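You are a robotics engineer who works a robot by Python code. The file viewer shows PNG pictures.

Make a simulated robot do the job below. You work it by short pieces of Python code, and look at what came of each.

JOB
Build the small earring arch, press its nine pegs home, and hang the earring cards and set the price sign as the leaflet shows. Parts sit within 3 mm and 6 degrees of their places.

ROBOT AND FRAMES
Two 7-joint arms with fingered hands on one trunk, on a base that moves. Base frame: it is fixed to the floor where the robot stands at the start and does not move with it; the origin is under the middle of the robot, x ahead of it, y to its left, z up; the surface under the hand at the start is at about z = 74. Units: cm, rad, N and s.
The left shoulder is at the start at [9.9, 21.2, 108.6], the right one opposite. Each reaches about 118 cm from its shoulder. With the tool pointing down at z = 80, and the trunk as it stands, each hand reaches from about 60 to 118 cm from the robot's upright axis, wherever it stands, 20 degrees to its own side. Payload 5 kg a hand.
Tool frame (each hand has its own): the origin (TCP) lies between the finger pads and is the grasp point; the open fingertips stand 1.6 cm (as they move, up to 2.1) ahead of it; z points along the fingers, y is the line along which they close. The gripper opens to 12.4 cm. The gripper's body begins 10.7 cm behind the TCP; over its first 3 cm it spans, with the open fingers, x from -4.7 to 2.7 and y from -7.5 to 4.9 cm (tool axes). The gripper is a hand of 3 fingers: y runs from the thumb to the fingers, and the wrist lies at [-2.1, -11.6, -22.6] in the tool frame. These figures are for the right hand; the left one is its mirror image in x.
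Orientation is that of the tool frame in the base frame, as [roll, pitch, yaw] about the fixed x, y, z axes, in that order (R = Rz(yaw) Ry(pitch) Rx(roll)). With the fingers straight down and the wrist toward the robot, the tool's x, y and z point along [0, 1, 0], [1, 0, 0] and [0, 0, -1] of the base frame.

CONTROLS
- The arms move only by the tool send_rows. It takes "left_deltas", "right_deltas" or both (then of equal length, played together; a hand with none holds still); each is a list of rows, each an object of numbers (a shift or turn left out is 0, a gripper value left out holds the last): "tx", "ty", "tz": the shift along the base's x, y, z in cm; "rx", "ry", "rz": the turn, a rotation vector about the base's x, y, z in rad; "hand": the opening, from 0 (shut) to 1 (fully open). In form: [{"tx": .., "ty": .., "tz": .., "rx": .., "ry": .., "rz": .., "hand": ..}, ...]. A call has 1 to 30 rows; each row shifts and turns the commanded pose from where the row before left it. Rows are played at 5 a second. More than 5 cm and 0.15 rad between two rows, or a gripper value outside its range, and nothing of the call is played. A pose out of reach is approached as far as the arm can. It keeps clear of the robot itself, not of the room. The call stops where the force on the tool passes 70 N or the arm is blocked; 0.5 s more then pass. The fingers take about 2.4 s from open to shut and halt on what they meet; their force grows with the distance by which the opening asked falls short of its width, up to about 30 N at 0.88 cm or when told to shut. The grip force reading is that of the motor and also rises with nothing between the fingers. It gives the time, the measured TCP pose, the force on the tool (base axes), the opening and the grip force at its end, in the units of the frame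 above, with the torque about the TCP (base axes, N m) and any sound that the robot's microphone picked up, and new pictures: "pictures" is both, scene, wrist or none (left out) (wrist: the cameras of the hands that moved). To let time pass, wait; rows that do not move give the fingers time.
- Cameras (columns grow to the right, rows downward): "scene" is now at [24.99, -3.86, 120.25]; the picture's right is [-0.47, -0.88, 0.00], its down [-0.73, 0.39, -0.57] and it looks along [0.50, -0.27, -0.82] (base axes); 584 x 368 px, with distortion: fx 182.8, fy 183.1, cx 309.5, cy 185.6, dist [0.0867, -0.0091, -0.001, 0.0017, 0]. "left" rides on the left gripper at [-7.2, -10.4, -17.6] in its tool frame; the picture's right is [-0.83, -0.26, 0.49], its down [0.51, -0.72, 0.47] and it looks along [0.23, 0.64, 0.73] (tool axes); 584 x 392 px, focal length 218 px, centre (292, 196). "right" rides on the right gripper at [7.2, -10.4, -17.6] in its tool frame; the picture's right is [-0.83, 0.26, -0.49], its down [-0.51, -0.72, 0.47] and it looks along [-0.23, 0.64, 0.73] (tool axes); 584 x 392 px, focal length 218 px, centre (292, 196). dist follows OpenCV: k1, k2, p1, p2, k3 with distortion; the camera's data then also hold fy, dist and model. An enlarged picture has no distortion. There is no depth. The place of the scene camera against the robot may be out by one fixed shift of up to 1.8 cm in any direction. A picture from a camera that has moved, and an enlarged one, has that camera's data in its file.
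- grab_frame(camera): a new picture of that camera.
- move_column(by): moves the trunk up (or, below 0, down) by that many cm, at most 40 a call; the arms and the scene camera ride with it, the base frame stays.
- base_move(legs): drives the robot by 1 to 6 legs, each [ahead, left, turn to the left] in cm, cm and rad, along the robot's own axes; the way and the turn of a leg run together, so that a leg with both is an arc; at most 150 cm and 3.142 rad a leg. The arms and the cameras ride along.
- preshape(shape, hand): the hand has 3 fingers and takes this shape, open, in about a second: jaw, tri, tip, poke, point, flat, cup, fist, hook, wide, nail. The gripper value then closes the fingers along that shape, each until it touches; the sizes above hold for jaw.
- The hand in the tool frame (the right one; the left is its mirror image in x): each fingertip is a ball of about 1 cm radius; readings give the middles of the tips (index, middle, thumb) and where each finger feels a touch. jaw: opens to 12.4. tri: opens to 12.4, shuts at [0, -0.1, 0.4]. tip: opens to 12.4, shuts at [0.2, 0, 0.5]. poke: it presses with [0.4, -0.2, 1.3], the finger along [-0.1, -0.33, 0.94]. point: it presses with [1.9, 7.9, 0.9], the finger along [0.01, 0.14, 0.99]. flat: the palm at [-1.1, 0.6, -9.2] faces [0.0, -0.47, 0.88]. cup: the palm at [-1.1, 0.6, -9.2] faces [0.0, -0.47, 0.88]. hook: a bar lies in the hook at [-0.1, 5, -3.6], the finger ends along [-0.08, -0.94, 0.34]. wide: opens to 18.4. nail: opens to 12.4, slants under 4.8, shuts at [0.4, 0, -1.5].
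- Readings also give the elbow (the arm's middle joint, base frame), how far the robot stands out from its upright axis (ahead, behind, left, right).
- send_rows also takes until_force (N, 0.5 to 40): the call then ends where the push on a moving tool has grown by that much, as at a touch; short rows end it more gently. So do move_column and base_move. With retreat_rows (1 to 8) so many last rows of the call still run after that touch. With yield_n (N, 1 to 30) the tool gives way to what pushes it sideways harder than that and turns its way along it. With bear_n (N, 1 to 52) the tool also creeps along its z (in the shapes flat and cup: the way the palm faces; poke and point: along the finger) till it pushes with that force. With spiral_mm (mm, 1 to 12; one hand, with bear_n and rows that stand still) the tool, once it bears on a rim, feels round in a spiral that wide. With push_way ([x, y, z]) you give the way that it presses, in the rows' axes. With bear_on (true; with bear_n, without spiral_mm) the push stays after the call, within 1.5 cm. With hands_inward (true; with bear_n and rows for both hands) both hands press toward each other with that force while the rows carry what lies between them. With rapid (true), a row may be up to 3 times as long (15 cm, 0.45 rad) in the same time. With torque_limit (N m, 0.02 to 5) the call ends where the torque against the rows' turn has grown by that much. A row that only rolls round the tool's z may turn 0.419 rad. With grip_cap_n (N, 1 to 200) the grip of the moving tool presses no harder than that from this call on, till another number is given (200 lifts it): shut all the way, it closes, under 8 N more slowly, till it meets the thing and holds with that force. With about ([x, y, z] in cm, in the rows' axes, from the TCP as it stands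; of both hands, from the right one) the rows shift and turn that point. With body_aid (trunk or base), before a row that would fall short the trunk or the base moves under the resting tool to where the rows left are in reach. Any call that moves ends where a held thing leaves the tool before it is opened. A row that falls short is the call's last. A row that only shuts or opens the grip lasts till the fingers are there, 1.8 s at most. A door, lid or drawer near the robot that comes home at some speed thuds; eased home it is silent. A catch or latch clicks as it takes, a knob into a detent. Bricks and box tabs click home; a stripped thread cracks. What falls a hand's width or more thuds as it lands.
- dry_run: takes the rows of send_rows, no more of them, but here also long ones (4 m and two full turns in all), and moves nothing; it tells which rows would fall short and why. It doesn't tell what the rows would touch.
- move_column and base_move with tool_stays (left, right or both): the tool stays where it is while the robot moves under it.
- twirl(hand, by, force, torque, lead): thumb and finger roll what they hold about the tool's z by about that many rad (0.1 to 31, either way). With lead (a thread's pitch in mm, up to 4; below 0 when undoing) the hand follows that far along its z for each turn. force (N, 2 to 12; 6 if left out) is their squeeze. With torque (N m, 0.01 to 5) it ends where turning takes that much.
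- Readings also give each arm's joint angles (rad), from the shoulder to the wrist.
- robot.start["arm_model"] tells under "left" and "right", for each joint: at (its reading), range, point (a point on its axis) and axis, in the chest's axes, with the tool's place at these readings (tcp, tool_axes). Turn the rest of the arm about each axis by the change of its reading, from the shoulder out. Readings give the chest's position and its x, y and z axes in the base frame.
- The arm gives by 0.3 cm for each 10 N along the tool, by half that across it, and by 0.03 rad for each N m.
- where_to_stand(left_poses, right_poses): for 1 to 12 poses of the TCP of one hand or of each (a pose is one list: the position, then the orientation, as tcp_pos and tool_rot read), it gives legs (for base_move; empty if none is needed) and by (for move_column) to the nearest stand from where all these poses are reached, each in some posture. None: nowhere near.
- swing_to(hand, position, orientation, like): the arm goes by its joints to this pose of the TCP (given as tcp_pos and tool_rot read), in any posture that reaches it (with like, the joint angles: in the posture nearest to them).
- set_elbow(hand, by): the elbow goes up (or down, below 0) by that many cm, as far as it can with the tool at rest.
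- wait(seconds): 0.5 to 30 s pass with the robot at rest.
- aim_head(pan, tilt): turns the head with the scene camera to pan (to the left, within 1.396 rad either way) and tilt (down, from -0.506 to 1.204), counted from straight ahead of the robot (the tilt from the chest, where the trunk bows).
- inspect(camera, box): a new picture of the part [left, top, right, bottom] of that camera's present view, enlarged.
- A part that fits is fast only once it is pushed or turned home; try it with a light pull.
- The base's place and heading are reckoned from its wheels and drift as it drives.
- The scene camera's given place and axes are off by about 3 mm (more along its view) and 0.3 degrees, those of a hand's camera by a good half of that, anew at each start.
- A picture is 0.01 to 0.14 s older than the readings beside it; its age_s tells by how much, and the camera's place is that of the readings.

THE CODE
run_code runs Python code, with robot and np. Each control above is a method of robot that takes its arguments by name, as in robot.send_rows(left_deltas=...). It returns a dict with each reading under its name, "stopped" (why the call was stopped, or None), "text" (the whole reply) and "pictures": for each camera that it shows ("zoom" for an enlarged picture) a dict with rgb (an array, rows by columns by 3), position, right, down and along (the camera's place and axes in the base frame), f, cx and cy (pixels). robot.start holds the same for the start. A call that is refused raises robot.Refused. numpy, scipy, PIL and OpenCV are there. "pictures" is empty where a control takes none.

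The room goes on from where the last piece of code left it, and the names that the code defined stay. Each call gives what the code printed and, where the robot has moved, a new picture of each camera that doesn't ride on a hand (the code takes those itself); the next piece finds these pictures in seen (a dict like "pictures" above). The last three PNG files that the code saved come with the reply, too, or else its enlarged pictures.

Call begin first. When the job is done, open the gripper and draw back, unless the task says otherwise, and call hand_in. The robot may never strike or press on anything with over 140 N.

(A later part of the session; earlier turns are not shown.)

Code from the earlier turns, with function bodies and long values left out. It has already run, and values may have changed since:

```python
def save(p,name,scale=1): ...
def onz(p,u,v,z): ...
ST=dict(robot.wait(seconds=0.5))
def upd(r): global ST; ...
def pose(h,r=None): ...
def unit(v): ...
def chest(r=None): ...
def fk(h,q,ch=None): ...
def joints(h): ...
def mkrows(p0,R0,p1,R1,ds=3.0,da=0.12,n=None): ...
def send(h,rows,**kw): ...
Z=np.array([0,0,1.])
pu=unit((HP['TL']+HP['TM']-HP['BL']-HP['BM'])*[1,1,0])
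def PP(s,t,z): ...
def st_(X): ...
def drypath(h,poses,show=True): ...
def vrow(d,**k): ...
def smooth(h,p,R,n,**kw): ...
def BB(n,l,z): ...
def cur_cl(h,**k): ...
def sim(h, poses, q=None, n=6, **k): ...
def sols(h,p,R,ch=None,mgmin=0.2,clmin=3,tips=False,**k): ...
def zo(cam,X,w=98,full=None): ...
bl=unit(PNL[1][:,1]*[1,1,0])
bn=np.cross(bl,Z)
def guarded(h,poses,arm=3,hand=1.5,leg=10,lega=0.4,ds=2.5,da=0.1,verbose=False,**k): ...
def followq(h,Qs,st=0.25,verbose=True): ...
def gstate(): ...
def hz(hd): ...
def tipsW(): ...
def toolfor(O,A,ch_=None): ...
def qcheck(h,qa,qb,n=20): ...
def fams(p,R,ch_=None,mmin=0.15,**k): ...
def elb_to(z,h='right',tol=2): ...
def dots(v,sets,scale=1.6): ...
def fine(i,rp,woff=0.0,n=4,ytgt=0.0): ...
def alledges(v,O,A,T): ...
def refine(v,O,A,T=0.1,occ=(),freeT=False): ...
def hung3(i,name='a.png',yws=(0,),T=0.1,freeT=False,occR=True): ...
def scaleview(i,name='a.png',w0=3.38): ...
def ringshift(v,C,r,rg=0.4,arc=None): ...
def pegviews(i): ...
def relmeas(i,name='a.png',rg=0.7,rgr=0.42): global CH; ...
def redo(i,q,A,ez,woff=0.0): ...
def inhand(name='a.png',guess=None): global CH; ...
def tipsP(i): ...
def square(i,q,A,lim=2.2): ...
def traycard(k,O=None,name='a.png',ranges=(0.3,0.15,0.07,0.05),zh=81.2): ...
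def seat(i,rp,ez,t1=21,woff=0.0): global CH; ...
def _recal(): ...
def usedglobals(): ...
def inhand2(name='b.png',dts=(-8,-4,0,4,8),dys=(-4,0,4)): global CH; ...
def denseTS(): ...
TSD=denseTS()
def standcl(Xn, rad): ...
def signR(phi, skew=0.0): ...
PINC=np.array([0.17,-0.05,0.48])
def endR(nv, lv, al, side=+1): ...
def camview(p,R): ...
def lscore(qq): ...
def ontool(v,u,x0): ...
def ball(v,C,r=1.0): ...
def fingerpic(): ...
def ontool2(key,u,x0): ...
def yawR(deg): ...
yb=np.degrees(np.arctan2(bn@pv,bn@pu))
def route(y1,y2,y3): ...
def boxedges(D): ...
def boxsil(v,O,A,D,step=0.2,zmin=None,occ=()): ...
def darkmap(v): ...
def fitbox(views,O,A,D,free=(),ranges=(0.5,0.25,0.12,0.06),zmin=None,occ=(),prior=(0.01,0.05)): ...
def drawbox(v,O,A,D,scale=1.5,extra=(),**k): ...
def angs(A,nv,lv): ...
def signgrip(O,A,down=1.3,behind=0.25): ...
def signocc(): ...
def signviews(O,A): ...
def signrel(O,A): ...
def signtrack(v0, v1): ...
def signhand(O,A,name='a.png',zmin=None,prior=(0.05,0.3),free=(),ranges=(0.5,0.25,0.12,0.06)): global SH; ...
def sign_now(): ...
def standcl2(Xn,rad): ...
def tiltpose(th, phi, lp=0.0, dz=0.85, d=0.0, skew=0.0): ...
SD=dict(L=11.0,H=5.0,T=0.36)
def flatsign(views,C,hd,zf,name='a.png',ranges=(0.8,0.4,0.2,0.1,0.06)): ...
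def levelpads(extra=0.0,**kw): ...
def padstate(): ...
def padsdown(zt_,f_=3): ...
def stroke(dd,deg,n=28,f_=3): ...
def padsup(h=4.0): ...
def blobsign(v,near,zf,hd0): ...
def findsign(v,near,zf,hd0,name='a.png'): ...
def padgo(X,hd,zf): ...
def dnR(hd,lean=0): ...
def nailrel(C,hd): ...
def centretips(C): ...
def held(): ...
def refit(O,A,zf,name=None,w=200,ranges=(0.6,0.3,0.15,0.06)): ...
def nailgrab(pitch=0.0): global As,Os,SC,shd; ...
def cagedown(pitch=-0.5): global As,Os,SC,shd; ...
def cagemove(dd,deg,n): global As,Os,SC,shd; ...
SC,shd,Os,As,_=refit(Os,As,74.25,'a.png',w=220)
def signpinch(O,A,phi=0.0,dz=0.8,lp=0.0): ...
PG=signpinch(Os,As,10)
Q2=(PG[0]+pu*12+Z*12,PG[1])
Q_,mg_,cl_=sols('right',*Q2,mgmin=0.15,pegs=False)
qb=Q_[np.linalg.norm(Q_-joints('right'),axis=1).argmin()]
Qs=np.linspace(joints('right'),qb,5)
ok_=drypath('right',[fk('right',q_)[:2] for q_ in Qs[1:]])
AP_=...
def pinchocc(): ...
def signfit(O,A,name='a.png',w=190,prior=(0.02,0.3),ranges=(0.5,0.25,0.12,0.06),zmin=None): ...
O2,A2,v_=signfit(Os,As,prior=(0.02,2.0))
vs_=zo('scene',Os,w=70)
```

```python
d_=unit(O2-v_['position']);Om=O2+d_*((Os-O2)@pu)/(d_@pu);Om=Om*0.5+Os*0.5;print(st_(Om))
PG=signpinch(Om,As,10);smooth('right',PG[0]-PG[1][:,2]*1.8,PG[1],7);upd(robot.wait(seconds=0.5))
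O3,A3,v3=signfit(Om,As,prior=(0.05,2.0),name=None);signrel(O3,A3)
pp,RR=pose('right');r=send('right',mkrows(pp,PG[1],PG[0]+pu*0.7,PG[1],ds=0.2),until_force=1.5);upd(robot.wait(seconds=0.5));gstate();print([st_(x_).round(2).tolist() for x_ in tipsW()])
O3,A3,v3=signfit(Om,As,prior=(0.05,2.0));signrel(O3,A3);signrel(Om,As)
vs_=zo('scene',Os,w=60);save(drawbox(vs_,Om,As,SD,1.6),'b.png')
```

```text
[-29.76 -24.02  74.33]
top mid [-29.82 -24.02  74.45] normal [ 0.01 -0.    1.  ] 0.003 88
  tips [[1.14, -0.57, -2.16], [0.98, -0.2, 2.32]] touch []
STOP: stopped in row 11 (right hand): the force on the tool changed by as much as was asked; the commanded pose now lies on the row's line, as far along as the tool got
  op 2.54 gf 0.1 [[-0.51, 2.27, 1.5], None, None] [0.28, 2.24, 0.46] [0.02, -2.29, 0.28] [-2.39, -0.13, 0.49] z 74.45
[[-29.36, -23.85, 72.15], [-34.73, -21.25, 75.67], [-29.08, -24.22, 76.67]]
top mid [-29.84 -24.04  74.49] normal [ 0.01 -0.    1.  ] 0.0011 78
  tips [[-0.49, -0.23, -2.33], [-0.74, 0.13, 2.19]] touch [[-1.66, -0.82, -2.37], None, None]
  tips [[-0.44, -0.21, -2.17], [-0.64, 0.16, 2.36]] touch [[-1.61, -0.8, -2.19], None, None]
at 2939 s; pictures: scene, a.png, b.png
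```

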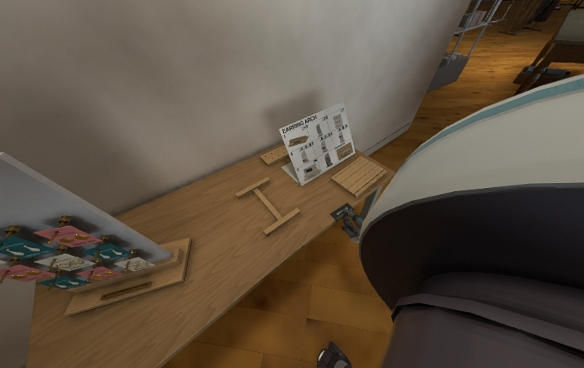

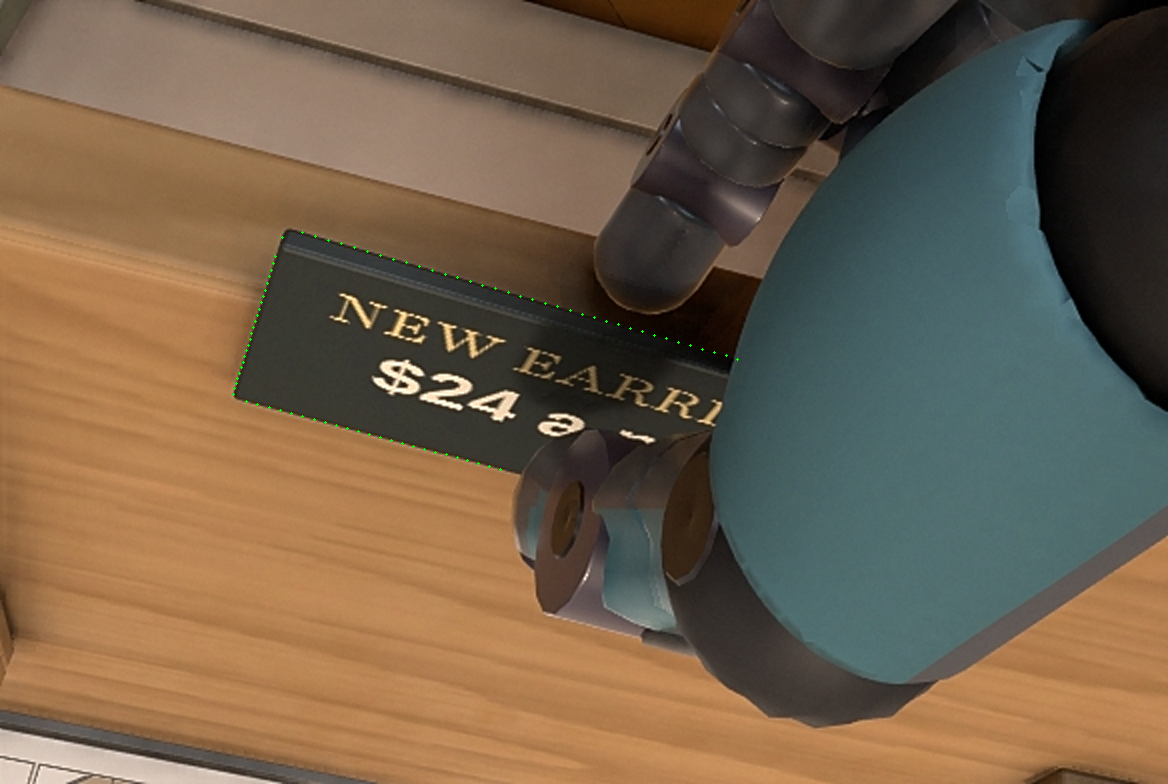

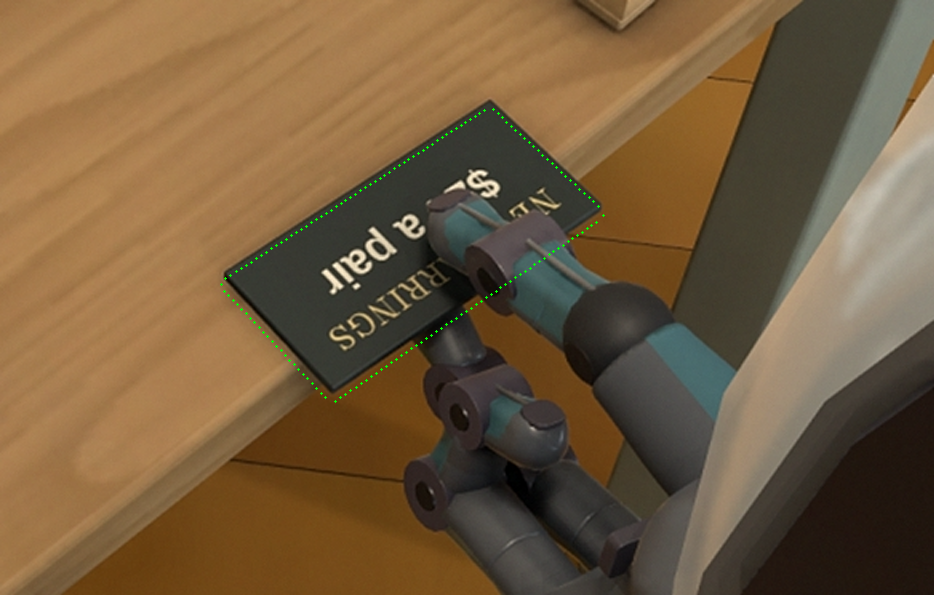

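```python
send('right',[vrow(-pu*0.08+Z*0.02,hand=0.1),{},{}],grip_cap_n=8);gstate()
send('right',[{'hand':0.0},{},{},{}],grip_cap_n=8);gstate();signrel(O3,A3)
if held():
    send('right',[vrow(-pu*0.17)]*3+[{},{}]);gstate()
    O4,A4,v3=signfit(O3-pu*0.5,A3,prior=(0.05,1.0));signrel(O4,A4)
vs_=zo('scene',Os,w=60);save(drawbox(vs_,Om,As,SD,1.6),'b.png')
```

```text
op 1.05 gf 0.0 [[-0.48, 1.69, 1.67], None, None] [0.28, 1.45, 0.58] [0.01, -1.68, 0.38] [-0.29, -0.35, -0.16] z 74.39
  op 0.0 gf 3.8 [[0.24, -0.13, 0.51], None, [0.08, -0.57, 0.39]] [0.41, 0.52, 0.48] [0.01, -1.4, 0.35] [-0.64, 0.07, -0.01] z 74.39
  tips [[-0.64, 0.13, -0.71], [-0.75, -0.01, 1.25]] touch [[-0.76, 0.07, -0.05], None, [-0.7, -0.05, 0.42]]
  op 0.0 gf 3.2 [[0.21, -0.04, 0.53], None, [0.05, -0.26, 0.47]] [0.22, 0.77, 0.59] [0.04, -1.17, 0.38] [-0.49, 0.16, -0.06] z 74.42
top mid [-30.21 -24.01  74.81] normal [0.05 0.01 1.  ] 0.0011 76
  tips [[-0.6, -0.11, -1.22], [-0.51, -0.01, 0.74]] touch [[-0.58, -0.0, -0.41], None, [-0.56, -0.13, -0.17]]
at 2943 s; pictures: scene, a.png, b.png
```

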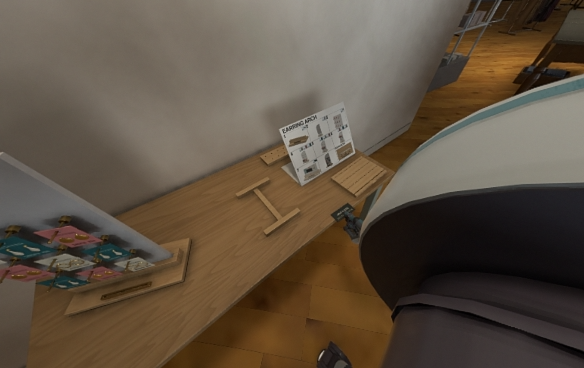

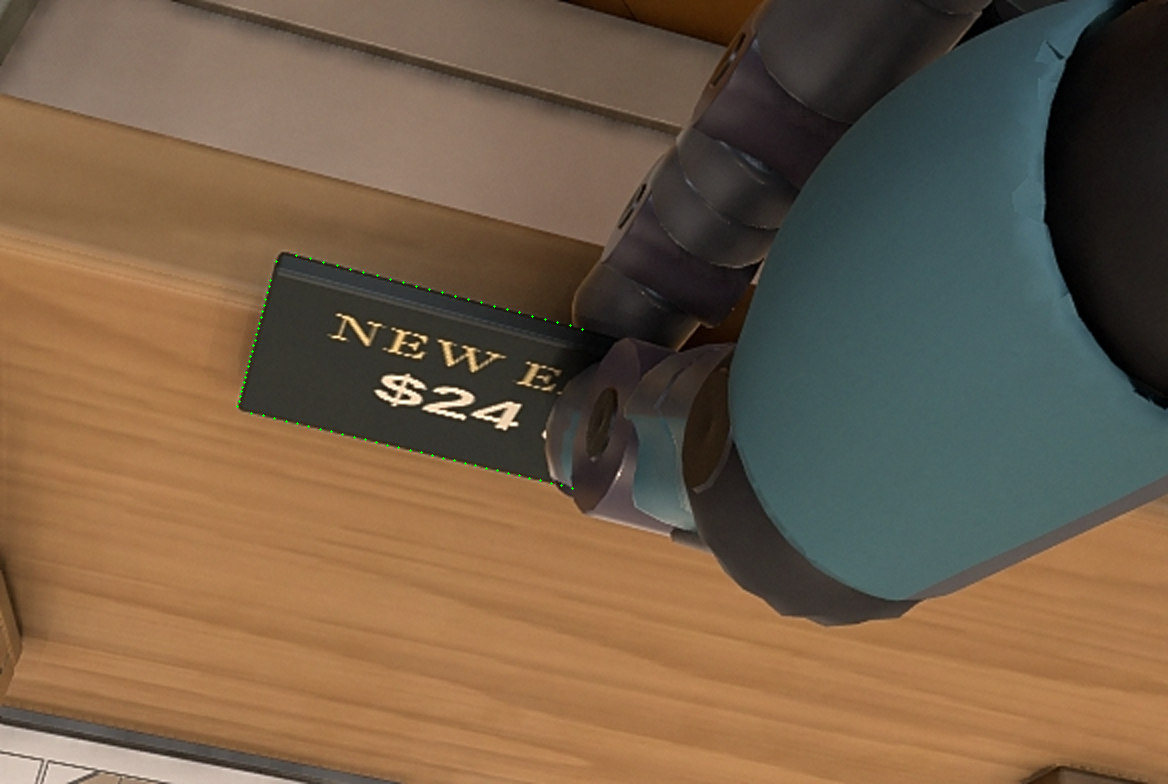

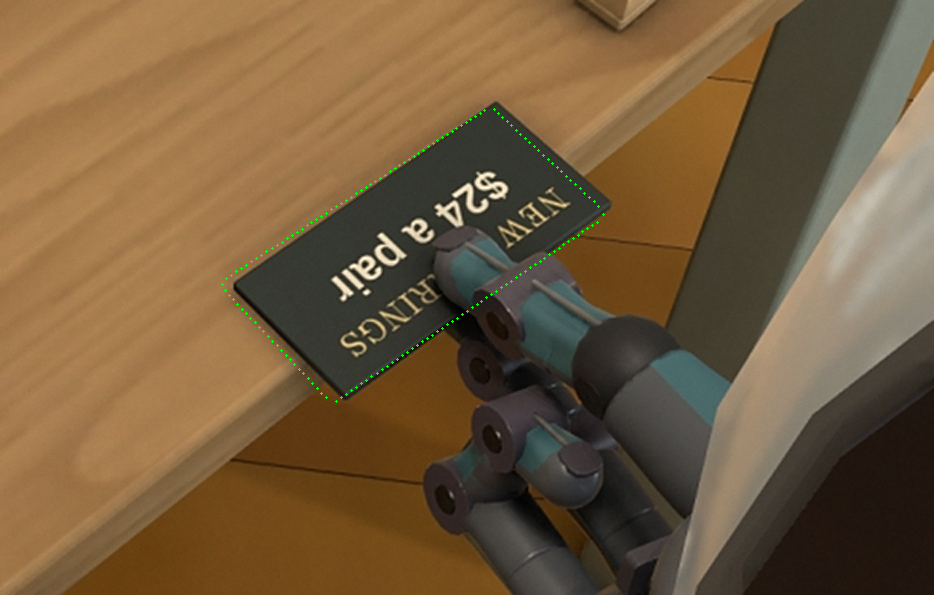

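```python
send('right',[vrow(-Z*0.12,hand=0.08),{},{},{}]);gstate()
O4,A4,v3=signfit(O4,A4,prior=(0.05,1.0),name=None);signrel(O4,A4)
r=send('right',[vrow(pu*0.12)]*6,until_force=1.0);gstate()
O4,A4,v3=signfit(O4,A4,prior=(0.05,1.0),name=None);signrel(O4,A4)
send('right',[vrow(-pu*0.05,hand=0.0),{},{},{},{}],grip_cap_n=15);gstate()
O4,A4,v3=signfit(O4,A4,prior=(0.05,1.0));signrel(O4,A4)
vs_=zo('scene',Os,w=60);save(drawbox(vs_,Om,As,SD,1.6),'b.png')
```

```text
op 1.06 gf 0.0 None [0.2, 1.61, 0.65] [0.04, -1.79, 0.42] [-0.17, -0.08, 0.08] z 74.23
top mid [-30.33 -23.99  74.65] normal [ 0.02 -0.    1.  ] 0.0002 77
  tips [[-0.78, -0.27, -2.09], [-0.84, 0.01, 1.31]] touch []
STOP: stopped in row 6 (right hand): the force on the tool changed by as much as was asked; the commanded pose now lies on the row's line, as far along as the tool got
  op 0.95 gf 0.0 [[-0.53, 1.55, 1.58], None, None] [0.28, 1.57, 0.6] [-0.07, -1.61, 0.43] None z 74.12
top mid [-30.29 -23.89  74.64] normal [ 0.02 -0.    1.  ] 0.0003 74
  tips [[-1.09, -0.11, -2.15], [-1.22, -0.02, 1.05]] touch [[-2.21, -0.71, -2.12], None, None]
  op 0.01 gf 7.2 [[0.24, 0.1, 0.47], None, [0.12, -0.32, 0.41]] [0.28, 0.79, 0.61] [0.07, -1.07, 0.32] [0.01, -0.03, 0.2] z 74.1
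top mid [-30.27 -23.92  74.67] normal [0.02 0.01 1.  ] 0.0005 74
  tips [[-1.11, -0.02, -1.43], [-1.0, 0.0, 0.46]] touch [[-1.03, 0.02, -0.73], None, [-1.02, -0.05, -0.3]]
at 2948 s; pictures: scene, a.png, b.png
```

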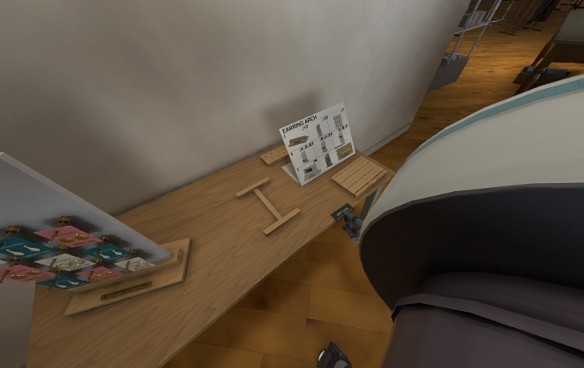

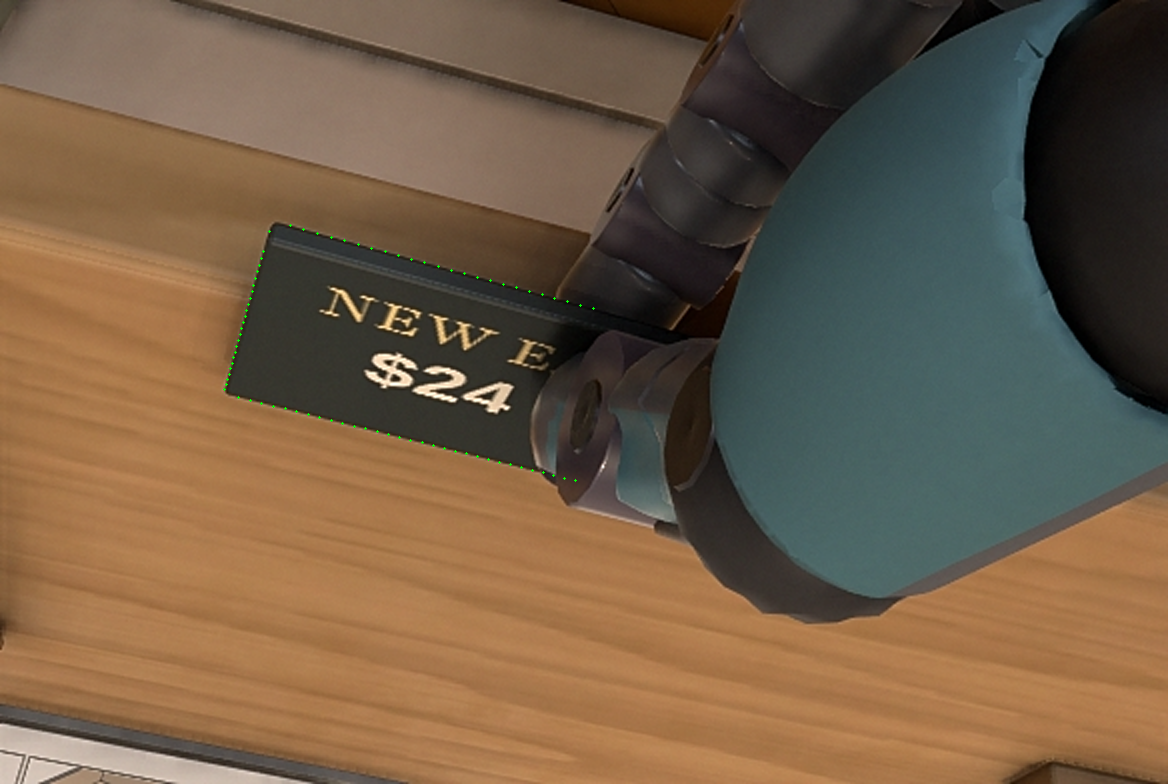

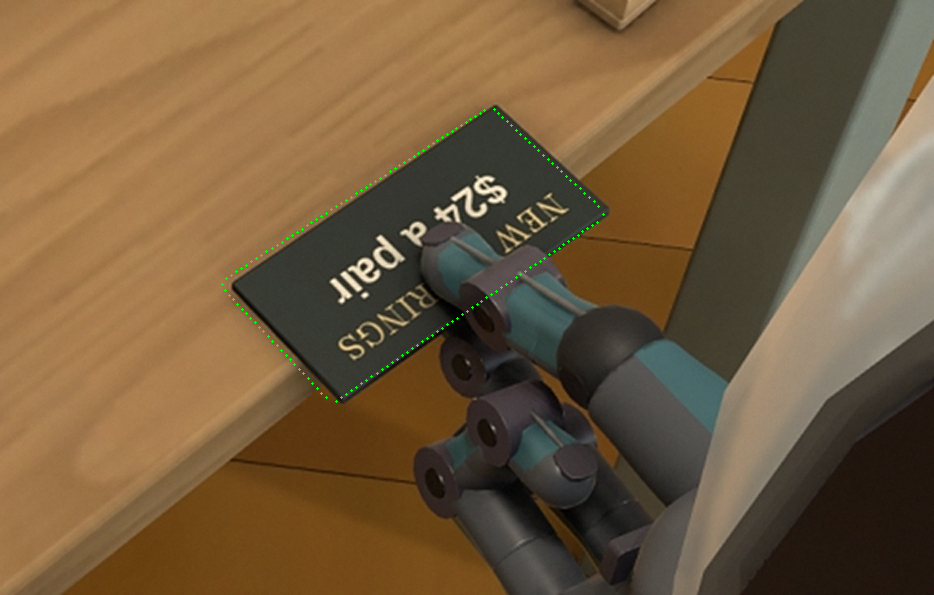

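```python
pp,RR=pose('right');SH=(RR.T@(O4-pp),RR.T@A4)
r=send('right',[vrow(Z*0.3-pu*0.03)]*2+[vrow(Z*0.4)]*2+[{},{}]);gstate()
def signin(name='a.png',ranges=(0.5,0.25,0.12,0.06)):
    # in-hand fit, slid along the sight line until the sign's mid-plane holds the pinch
    global SH
    pp,RR=pose('right');O,A=sign_now();v=zo('right',O-A[:,0]*2.3+A[:,1]*1.0,w=175);t_=ST.get('right_touch')
    G=pp+RR@((np.array(t_[0])+np.array(t_[2]))/2 if held() else PINC)
    for it in range(3):
        d=unit(O-v['position']);O=O+d*((G-O)@A[:,2])/(d@A[:,2])
        O,A,_,e_,ni_=fitbox([v],O,A,SD,ranges=ranges if it==0 else ranges[-2:],occ=pinchocc(),prior=(0.3 if it else 0.05,0.03))
    SH=(RR.T@(O-pp),RR.T@A);print('in hand',SH[0].round(2),'up',SH[1][:,0].round(3),'out',SH[1][:,2].round(3),'pinch',(A.T@(G-O)).round(2),round(e_,4),ni_)
    if name: save(drawbox(v,O,A,SD,2,occ=pinchocc()),name)
    return O,A
signin();upd(robot.wait(seconds=5));gstate();signin()
vs_=zo('scene',Os,w=60);save(drawbox(vs_,*sign_now(),SD,1.6),'b.png')
```

```text
op 0.01 gf 6.7 [[0.17, 0.07, 0.5], None, [0.08, -0.24, 0.46]] [0.28, 0.79, 0.61] [0.07, -1.07, 0.32] [-0.26, -0.1, -0.11] z 75.67
in hand [ 0.25 -0.07  0.17] up [ 0.2   0.09 -0.98] out [-0.14 -0.98 -0.12] pinch [-0.33 -0.06 -0.  ] 0.0016 75
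  op 0.01 gf 6.6 [[0.22, 0.02, 0.57], None, [0.11, -0.25, 0.47]] [0.28, 0.79, 0.61] [0.07, -1.07, 0.32] [0.07, 0.07, -0.11] z 75.66
in hand [ 0.25 -0.08  0.12] up [ 0.21  0.09 -0.97] out [-0.15 -0.98 -0.12] pinch [-0.41 -0.01 -0.  ] 0.0018 75
at 2954 s; pictures: scene, a.png, b.png
```

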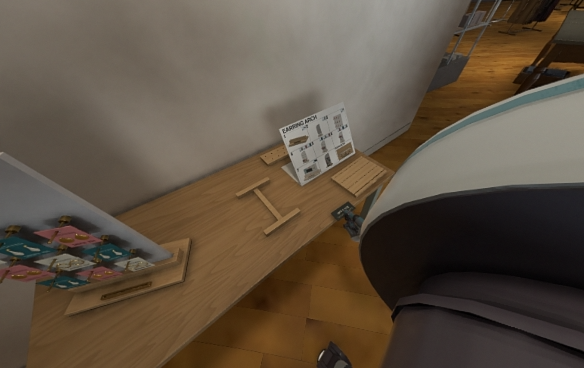

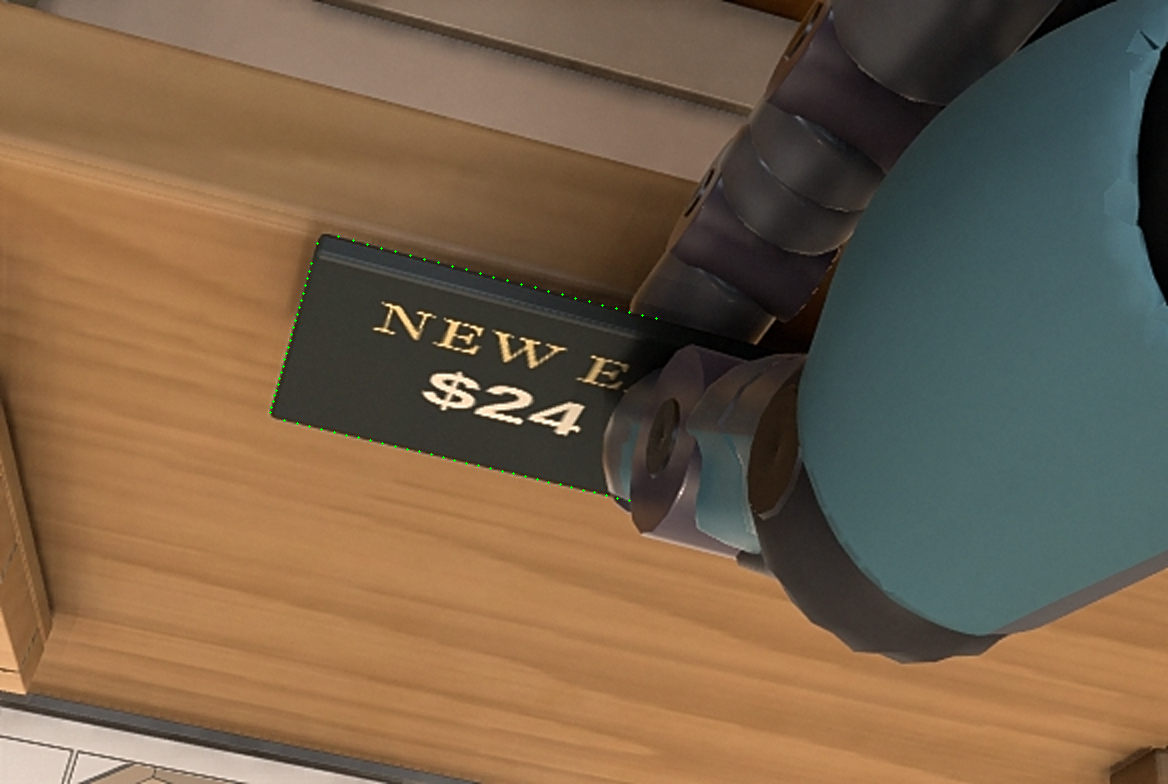

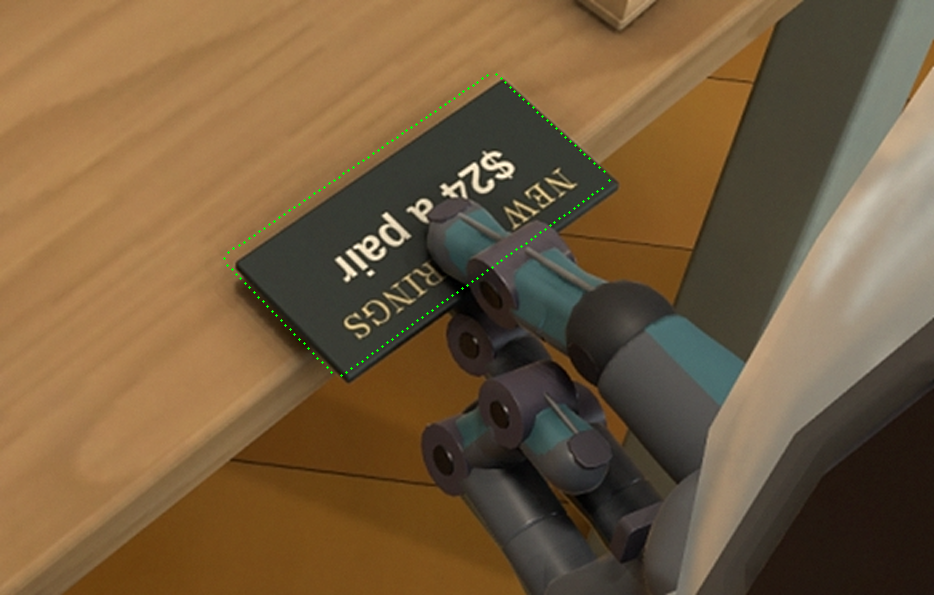

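```python
W=tipsW();vz=zo('scene',W[2],w=30);t_=np.arange(24)*np.pi/12
im=dots(vz,[(ball(vz,W[2],0.95),(0,255,0))],2.0);save(im,'a.png')
zs_=(W[0][2]+W[2][2])/2
print([st_(onz(vs_,u[0]/1.6,u[1]/1.6,zs_+0.15)).round(2).tolist() for u in [(347,377),(617,181),(236,263),(501,81)]],st_(W[2]),st_(W[0]),zs_)
```

```text
[[-29.65, -18.62, 75.87], [-30.06, -29.76, 75.87], [-24.83, -18.85, 75.87], [-25.25, -29.85, 75.87]] [-29.3  -24.13  76.67] [-29.23 -24.13  74.78] 75.72226347388741
at 2954 s; pictures: a.png
```

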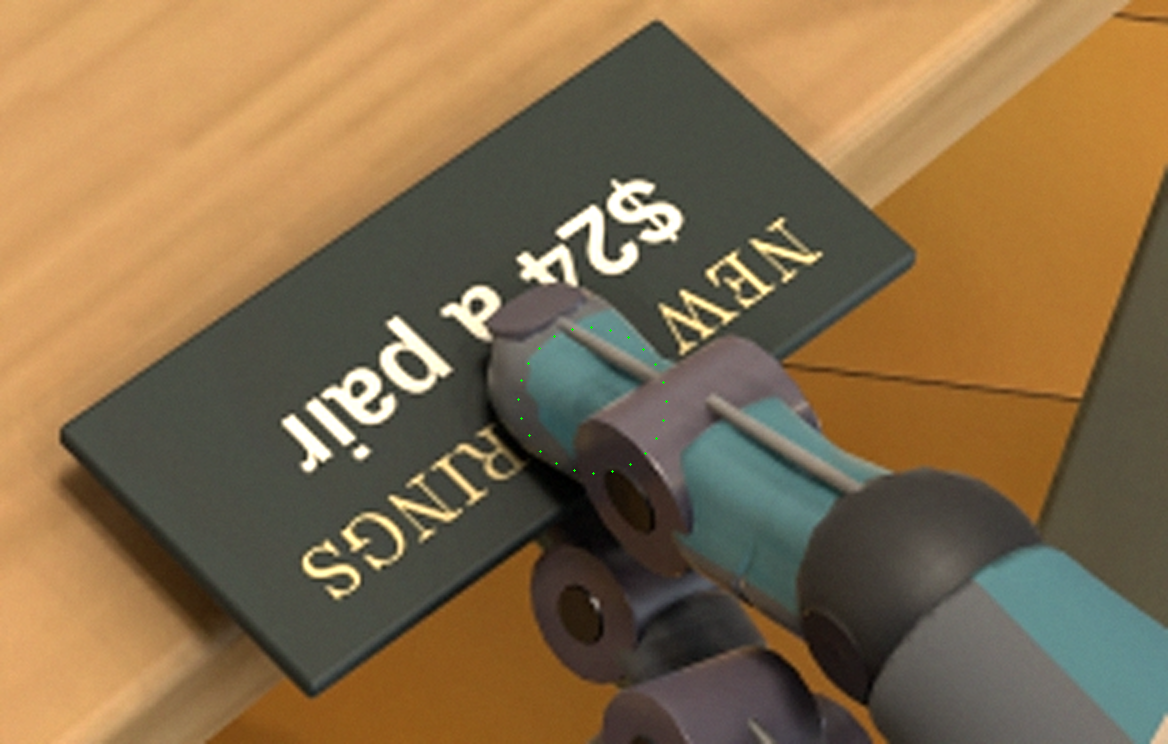

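```python
SH=(SH[0]+np.array([0.12,-0.2,-0.6]),SH[1])
def signA(hd,pitch):
    # pitch 0: lying face up, its bottom edge pointing along heading hd; pitch 90: hanging upright, face toward heading hd
    f_=hz(hd);a_=np.radians(pitch);up=-f_*np.cos(a_)+Z*np.sin(a_);out=Z*np.cos(a_)+f_*np.sin(a_);return np.column_stack([up,np.cross(up,out),out])
def spose(X,A): return toolfor(X,A,SH)
print(np.round(sign_now()[1],2),np.round(signA(-4,0),2))
for hd1,Xm in ((-70,PP(-14,-20,88)),(-90,PP(-14,-22,88)),(-50,PP(-12,-15,88))):
    ps=[spose(PP(-29,-24,83),signA(-4,0)),spose(PP(-18,-22,86),signA(hd1/2,10)),spose(Xm,signA(hd1,25)),spose(Xm,signA(hd1-15,60)),spose(Xm,signA(hd1-30,90)),spose(PP(-14,-10,88),signA(-150,90)),spose(PP(-12,5,88),signA(-180,90)),spose(PP(-14,28,88),signA(-200,100)),spose(BB(-16,-8,88),signA(yb-180,115))]
    print(hd1)
    for k_ in range(1,len(ps)+1): o_=sim('right',ps[:k_]);print('  ',o_['arm'],o_['hand'],o_['mg'],o_['err'],o_['q'].round(2),fk('right',o_['q'])[2][3].round(0))
    drypath('right',ps)
```

```text
[[-0.98 -0.21  0.01]
 [ 0.21 -0.98  0.02]
 [ 0.    0.03  1.  ]] [[-0.97  0.23  0.  ]
 [ 0.23  0.97  0.  ]
 [ 0.   -0.    1.  ]]
-70
Traceback (most recent call last):
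  File "code498", line 10, in <module>
    for k_ in range(1,len(ps)+1): o_=sim('right',ps[:k_]);print('  ',o_['arm'],o_['hand'],o_['mg'],o_['err'],o_['q'].round(2),fk('right',o_['q'])[2][3].round(0))
                                     ~~~^^^^^^^^^^^^^^^^^
  File "code73", line 16, in sim
    w=Rot.from_matrix(R1@R0.T).as_rotvec();m=max(n,int(np.linalg.norm(w)/0.12),int(np.linalg.norm(p1-p0)/4))
      ~~~~~~~~~~~~~~~^^^^^^^^^
ValueError: Non-positive determinant (left-handed or null coordinate frame) in rotation matrix 0: [[ 0.9  -0.43  0.  ]
 [-0.43 -0.9   0.03]
 [ 0.01  0.02  1.  ]].
at 2954 s; pictures: none, as the robot has not moved
```

```python
def signA(hd,pitch):
    f_=hz(hd);a_=np.radians(pitch);up=-f_*np.cos(a_)+Z*np.sin(a_);out=Z*np.cos(a_)+f_*np.sin(a_);return np.column_stack([up,np.cross(out,up),out])
def spose(X,A):
    R=A@SH[1].T;return X-R@SH[0],R
print(np.round(signA(-4,0),2))
for hd1,Xm in ((-70,PP(-14,-20,88)),(-90,PP(-14,-22,88)),(-50,PP(-12,-15,88))):
    ps=[spose(PP(-29,-24,83),signA(-4,0)),spose(PP(-18,-22,86),signA(hd1/2,10)),spose(Xm,signA(hd1,25)),spose(Xm,signA(hd1-15,60)),spose(Xm,signA(hd1-30,90)),spose(PP(-14,-10,88),signA(-150,90)),spose(PP(-12,5,88),signA(-180,90)),spose(PP(-14,28,88),signA(-200,100)),spose(BB(-16,-8,88),signA(yb-180,115))]
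    print(hd1)
    for k_ in range(1,len(ps)+1): o_=sim('right',ps[:k_]);print('  ',o_['arm'],o_['hand'],o_['mg'],o_['err'],o_['q'].round(2),fk('right',o_['q'])[2][3].round(0))
    drypath('right',ps)
ch=chest();print(fams(*spose(BB(-8.5,0,82.2),signA(yb-180,115)),mmin=0.05,pegs=False))
```

```text
[[-0.97 -0.23  0.  ]
 [ 0.23 -0.97  0.  ]
 [ 0.    0.    1.  ]]
-70
   22.1 3.9 0.17 0.0 [-0.95  1.01  0.22  2.35 -0.42 -0.81 -1.32] [-32. -61. 122.]
   22.1 3.9 0.14 0.0 [-0.11  1.03 -0.13  2.3   0.17 -1.53 -1.34] [-16. -60. 109.]
   21.7 3.9 0.03 0.0 [ 0.35  0.84 -0.17  2.06  0.5  -1.98 -1.08] [ -5. -54. 101.]
   18.8 3.9 0.03 0.0 [ 0.33  0.71  0.23  1.87  1.01 -1.98 -1.06] [ -5. -50.  97.]
   16.8 3.9 0.03 0.0 [ 0.31  0.55  0.56  1.71  1.32 -1.94 -1.04] [ -7. -45.  93.]
   16.7 3.9 0.03 0.0 [ 0.2   0.19  0.62  2.15  0.8  -1.6  -0.37] [-13. -30.  86.]
   16.7 3.9 0.03 0.0 [ 0.22 -0.18  0.32  2.33  0.02 -1.45  0.07] [-12. -11.  85.]
   16.7 3.9 0.03 0.0 [ 0.09 -0.37 -0.32  2.16 -0.93 -1.21  0.81] [-19.  -1.  89.]
   16.7 3.3 0.03 0.0 [ 0.27 -0.37 -0.72  1.69 -1.41 -1.39  1.4 ] [-11.   1.  89.]
every row is in reach
-90
   22.1 3.9 0.17 0.0 [-0.95  1.01  0.22  2.35 -0.42 -0.81 -1.32] [-32. -61. 122.]
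   21.8 3.9 0.14 0.0 [-0.01  0.92 -0.15  2.26  0.14 -1.69 -1.31] [-15. -57. 104.]
   19.4 3.9 0.03 0.0 [ 0.46  0.95 -0.28  1.93  0.69 -1.98 -0.71] [ -2. -57. 105.]
   18.7 3.9 0.03 0.0 [ 0.24  0.86  0.23  1.85  1.13 -1.77 -0.72] [ -8. -55. 102.]
   18.4 3.9 0.03 0.0 [ 0.12  0.63  0.59  1.79  1.38 -1.61 -0.79] [-14. -49.  96.]
   18.4 3.9 0.03 0.0 [ 0.07  0.39  0.52  2.15  0.91 -1.41 -0.2 ] [-18. -39.  90.]
   18.4 3.9 0.03 0.0 [ 0.17  0.04  0.19  2.33  0.07 -1.44  0.31] [-14. -22.  85.]
   18.4 3.9 0.03 0.0 [ 0.09 -0.37 -0.32  2.16 -0.93 -1.21  0.81] [-19.  -1.  89.]
   18.4 3.3 0.03 0.0 [ 0.27 -0.37 -0.72  1.69 -1.41 -1.39  1.4 ] [-11.   1.  89.]
every row is in reach
-50
   22.1 3.9 0.17 0.0 [-0.95  1.01  0.22  2.35 -0.42 -0.81 -1.32] [-32. -61. 122.]
   22.1 3.9 0.14 0.0 [-0.25  1.17 -0.09  2.32  0.19 -1.35 -1.34] [-16. -63. 115.]
   22.1 3.9 0.11 0.0 [ 0.38  0.84 -0.27  2.13  0.47 -1.89 -1.31] [ -4. -53. 101.]
   17.3 3.9 0.03 0.0 [ 0.43  0.76  0.02  1.87  1.06 -1.98 -1.25] [ -2. -51.  99.]
   13.0 3.9 0.03 0.0 [ 0.42  0.65  0.3   1.64  1.42 -1.98 -1.19] [ -2. -48.  96.]
   13.0 3.9 0.03 0.0 [ 0.14  0.27  0.58  2.15  0.85 -1.52 -0.3 ] [-15. -34.  87.]
   13.0 3.9 0.03 0.0 [ 0.19 -0.09  0.26  2.33  0.04 -1.45  0.17] [-13. -16.  85.]
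   13.0 3.9 0.03 0.0 [ 0.09 -0.37 -0.32  2.16 -0.93 -1.21  0.81] [-19.  -1.  89.]
   13.0 3.3 0.03 0.0 [ 0.27 -0.37 -0.72  1.69 -1.41 -1.39  1.4 ] [-11.   1.  89.]
every row is in reach
[('A', [0.81, -0.13, -1.08, 1.34, -0.82, -1.72, 1.77], 0.27, 10.4, 'Ez', np.float64(90.0), np.float64(127.0)), ('B', [0.81, -0.13, -1.08, 1.34, 2.33, 1.72, -1.37], 0.27, 10.4, 'Ez', np.float64(90.0), np.float64(127.0))]
at 2954 s; pictures: scene
```

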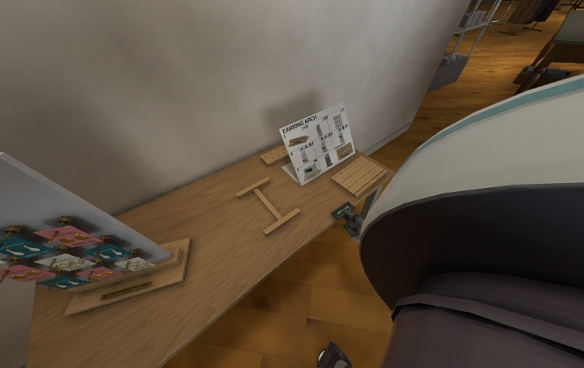

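```python
hd1=-70;Xm=PP(-15,-20,87)
ps=[spose(PP(-29,-24,82),signA(-4,0)),spose(PP(-18,-22,85),signA(-30,10)),spose(Xm,signA(-55,30)),spose(Xm,signA(-85,65)),spose(Xm,signA(-110,90)),spose(PP(-14,-12,86),signA(-150,90))]
for k_,w_ in enumerate(ps):
    guarded('right',[w_],arm=5,hand=2.5,leg=10,lega=0.4,ds=1.8,da=0.08);print(joints('right'),ST['right_elbow']);gstate()
    if not held(): raise RuntimeError('lost')
upd(robot.wait(seconds=0.5))
O,A=sign_now();O4,A4,v3=signfit(O,A,prior=(0.1,0.03));print(angs(A4,-hz(-150),np.cross(Z,-hz(-150))));signrel(O4,A4)
```

```text
[-0.92  1.    0.19  2.33 -0.43 -0.8  -1.32] [-31.57, -60.67, 120.75]
  op 0.01 gf 6.6 [[0.26, 0.05, 0.57], None, [0.09, -0.3, 0.37]] [0.28, 0.79, 0.61] [0.07, -1.07, 0.32] None z 81.88
[-0.17  1.05 -0.11  2.29  0.16 -1.43 -1.38] [-17.08, -60.77, 109.84]
  op 0.01 gf 6.9 [[0.2, 0.19, 0.51], None, [0.17, -0.28, 0.39]] [0.3, 0.82, 0.49] [0.07, -1.07, 0.32] None z 84.73
[ 0.23  0.9  -0.1   2.13  0.61 -1.84 -1.28] [-8.13, -55.99, 102.9]
  op 0.01 gf 6.9 [[0.22, 0.12, 0.53], None, [0.08, -0.27, 0.35]] [0.3, 0.82, 0.49] [0.07, -1.07, 0.32] None z 86.72
[ 0.22  0.96  0.12  1.86  1.3  -1.69 -0.98] [-7.98, -58.15, 105.91]
  op 0.01 gf 7.1 [[0.11, 0.12, 0.53], None, [0.23, -0.36, 0.42]] [0.33, 0.87, 0.49] [0.06, -1.1, 0.49] None z 86.45
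[ 0.06  0.75  0.47  1.78  1.52 -1.54 -0.88] [-14.95, -53.04, 99.22]
  op 0.01 gf 6.7 [[0.24, 0.06, 0.56], None, [0.2, -0.31, 0.41]] [0.33, 0.87, 0.49] [0.06, -1.1, 0.49] None z 86.48
[-0.03  0.5   0.49  2.1   0.99 -1.26 -0.18] [-20.35, -44.02, 93.27]
  op 0.01 gf 7.3 [[0.21, 0.04, 0.46], None, [0.22, -0.32, 0.37]] [0.32, 0.74, 0.59] [0.06, -1.1, 0.49] None z 85.57
top mid [-13.97 -12.01  86.17] normal [-0.94 -0.35 -0.03] 0.0006 77
yaw -0.17 tilt 2.0 roll 0.36
  tips [[-1.04, -0.1, -0.84], [-1.1, -0.07, 1.02]] touch [[-1.04, -0.13, -0.16], None, [-0.96, -0.05, 0.16]]
at 2969 s; pictures: scene, a.png
```

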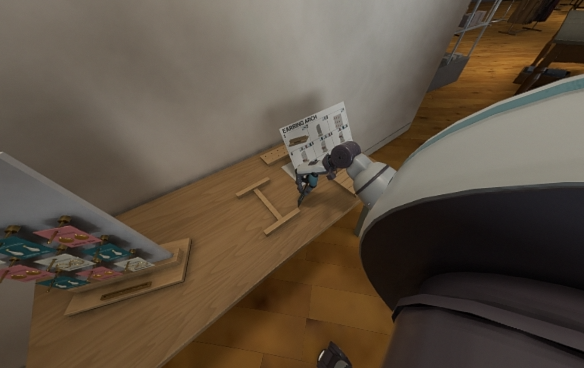

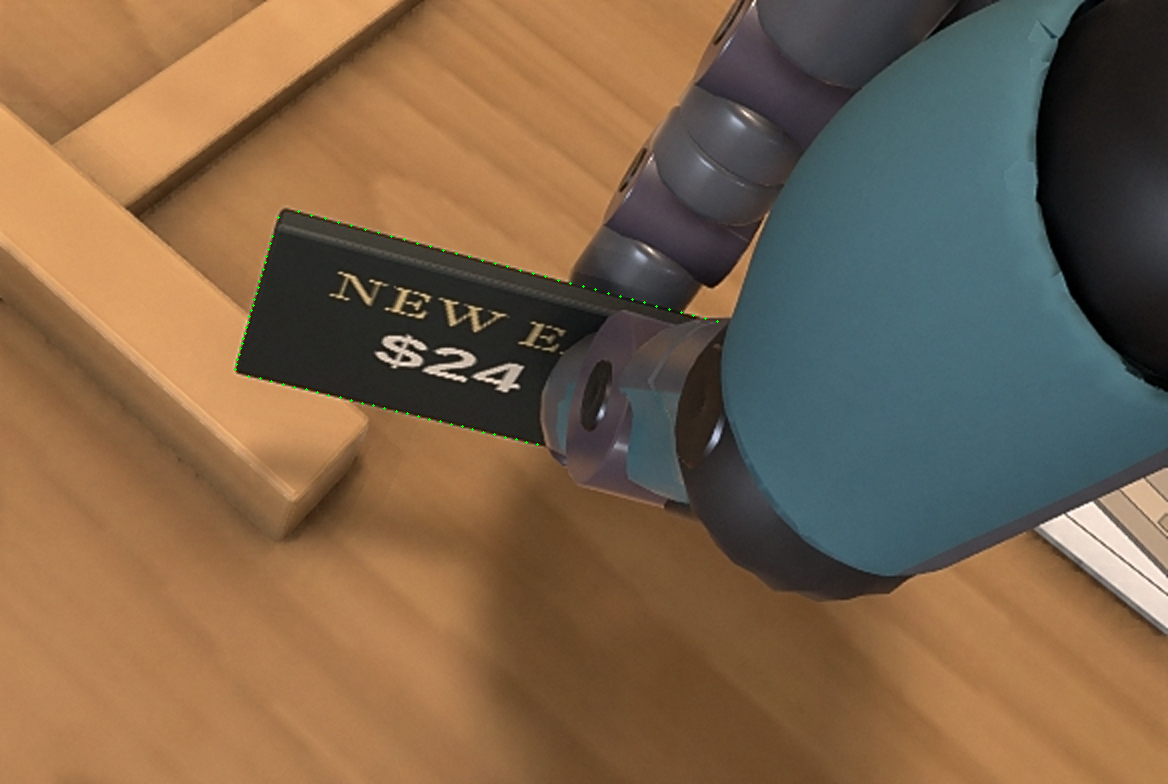

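```python
pp,RR=pose('right');SH=(RR.T@(O4-pp),RR.T@A4)
elb_to(104,tol=3)
ps=[spose(PP(-11,5,86),signA(-180,92)),spose(PP(-13,22,85),signA(-197,102)),spose(PP(-16,38,85),signA(yb-180,112)),spose(BB(-13.5,0,84),signA(yb-180,118))]
for k_,w_ in enumerate(ps):
    guarded('right',[w_],arm=5,hand=2.0,leg=10,lega=0.4,ds=2.0,da=0.08);print(joints('right'),ST['right_elbow'],cur_cl('right'));gstate()
    if not held(): raise RuntimeError('lost')
    if ST['right_elbow'][2]<101: elb_to(106,tol=3)
upd(robot.wait(seconds=0.5))
O,A=sign_now();O4,A4,v3=signfit(O,A,prior=(0.1,0.03),w=260);print(angs(A4,bn,bl));signrel(O4,A4)
vl=zo('left',BB(-10,0,80),w=190);save(drawbox(vl,O4,A4,SD,2),'b.png')
```

```text
elbow [-22.29, -54.53, 102.66] [-0.2   0.8   0.38  2.1   1.07 -0.96  0.02]
[ 0.12  0.39 -0.    2.28  0.12 -1.34  0.68] [-14.94, -37.1, 88.69] (18.0, 11.5)
  op 0.0 gf 7.2 [[0.22, 0.16, 0.48], None, [0.2, -0.21, 0.39]] [0.28, 0.82, 0.58] [-0.05, -1.07, 0.35] None z 85.29
elbow [-5.88, -57.81, 105.56] [ 0.32  0.99 -0.49  2.28  0.19 -1.23  1.38]
[ 0.45  0.48 -0.8   2.2  -0.47 -1.67  1.5 ] [-1.63, -37.97, 90.4] (15.7, 13.5)
  op 0.0 gf 6.6 [[0.16, 0.12, 0.52], None, [0.17, -0.29, 0.34]] [0.32, 0.76, 0.6] [-0.05, -1.07, 0.35] None z 84.42
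elbow [17.11, -46.2, 105.64] [ 1.09  0.71 -1.52  2.2  -0.08 -1.84  2.1 ]
[ 0.77  0.22 -1.25  1.91 -0.64 -2.01  1.77] [11.02, -24.78, 91.14] (13.6, 6.3)
  op 0.0 gf 6.9 [[0.24, 0.21, 0.61], None, [0.25, -0.26, 0.39]] [0.34, 0.9, 0.55] [-0.05, -1.16, 0.32] None z 84.53
elbow [11.02, -24.78, 91.14] [ 0.77  0.22 -1.25  1.91 -0.64 -2.01  1.77]
[ 0.96 -0.1  -1.35  1.38 -0.6  -1.93  1.91] [17.23, -9.01, 95.78] (12.5, 3.4)
  op 0.13 gf 6.9 [[0.19, 0.13, 0.36], None, [0.18, -0.32, 0.45]] [0.38, 0.81, 0.44] [-0.1, -1.01, 0.31] None z 83.28
elbow [22.56, -9.14, 100.72] [ 1.13 -0.08 -1.56  1.38 -0.31 -2.    2.09]
top mid [-10.38  54.97  83.66] normal [-0.76  0.47 -0.45] 0.0026 78
yaw 1.42 tilt 26.6 roll -0.87
  tips [[-0.98, -0.14, -0.98], [-0.87, -0.12, 1.03]] touch [[-1.01, -0.16, -0.26], None, [-0.84, -0.04, 0.11]]
at 2990 s; pictures: scene, a.png, b.png
```

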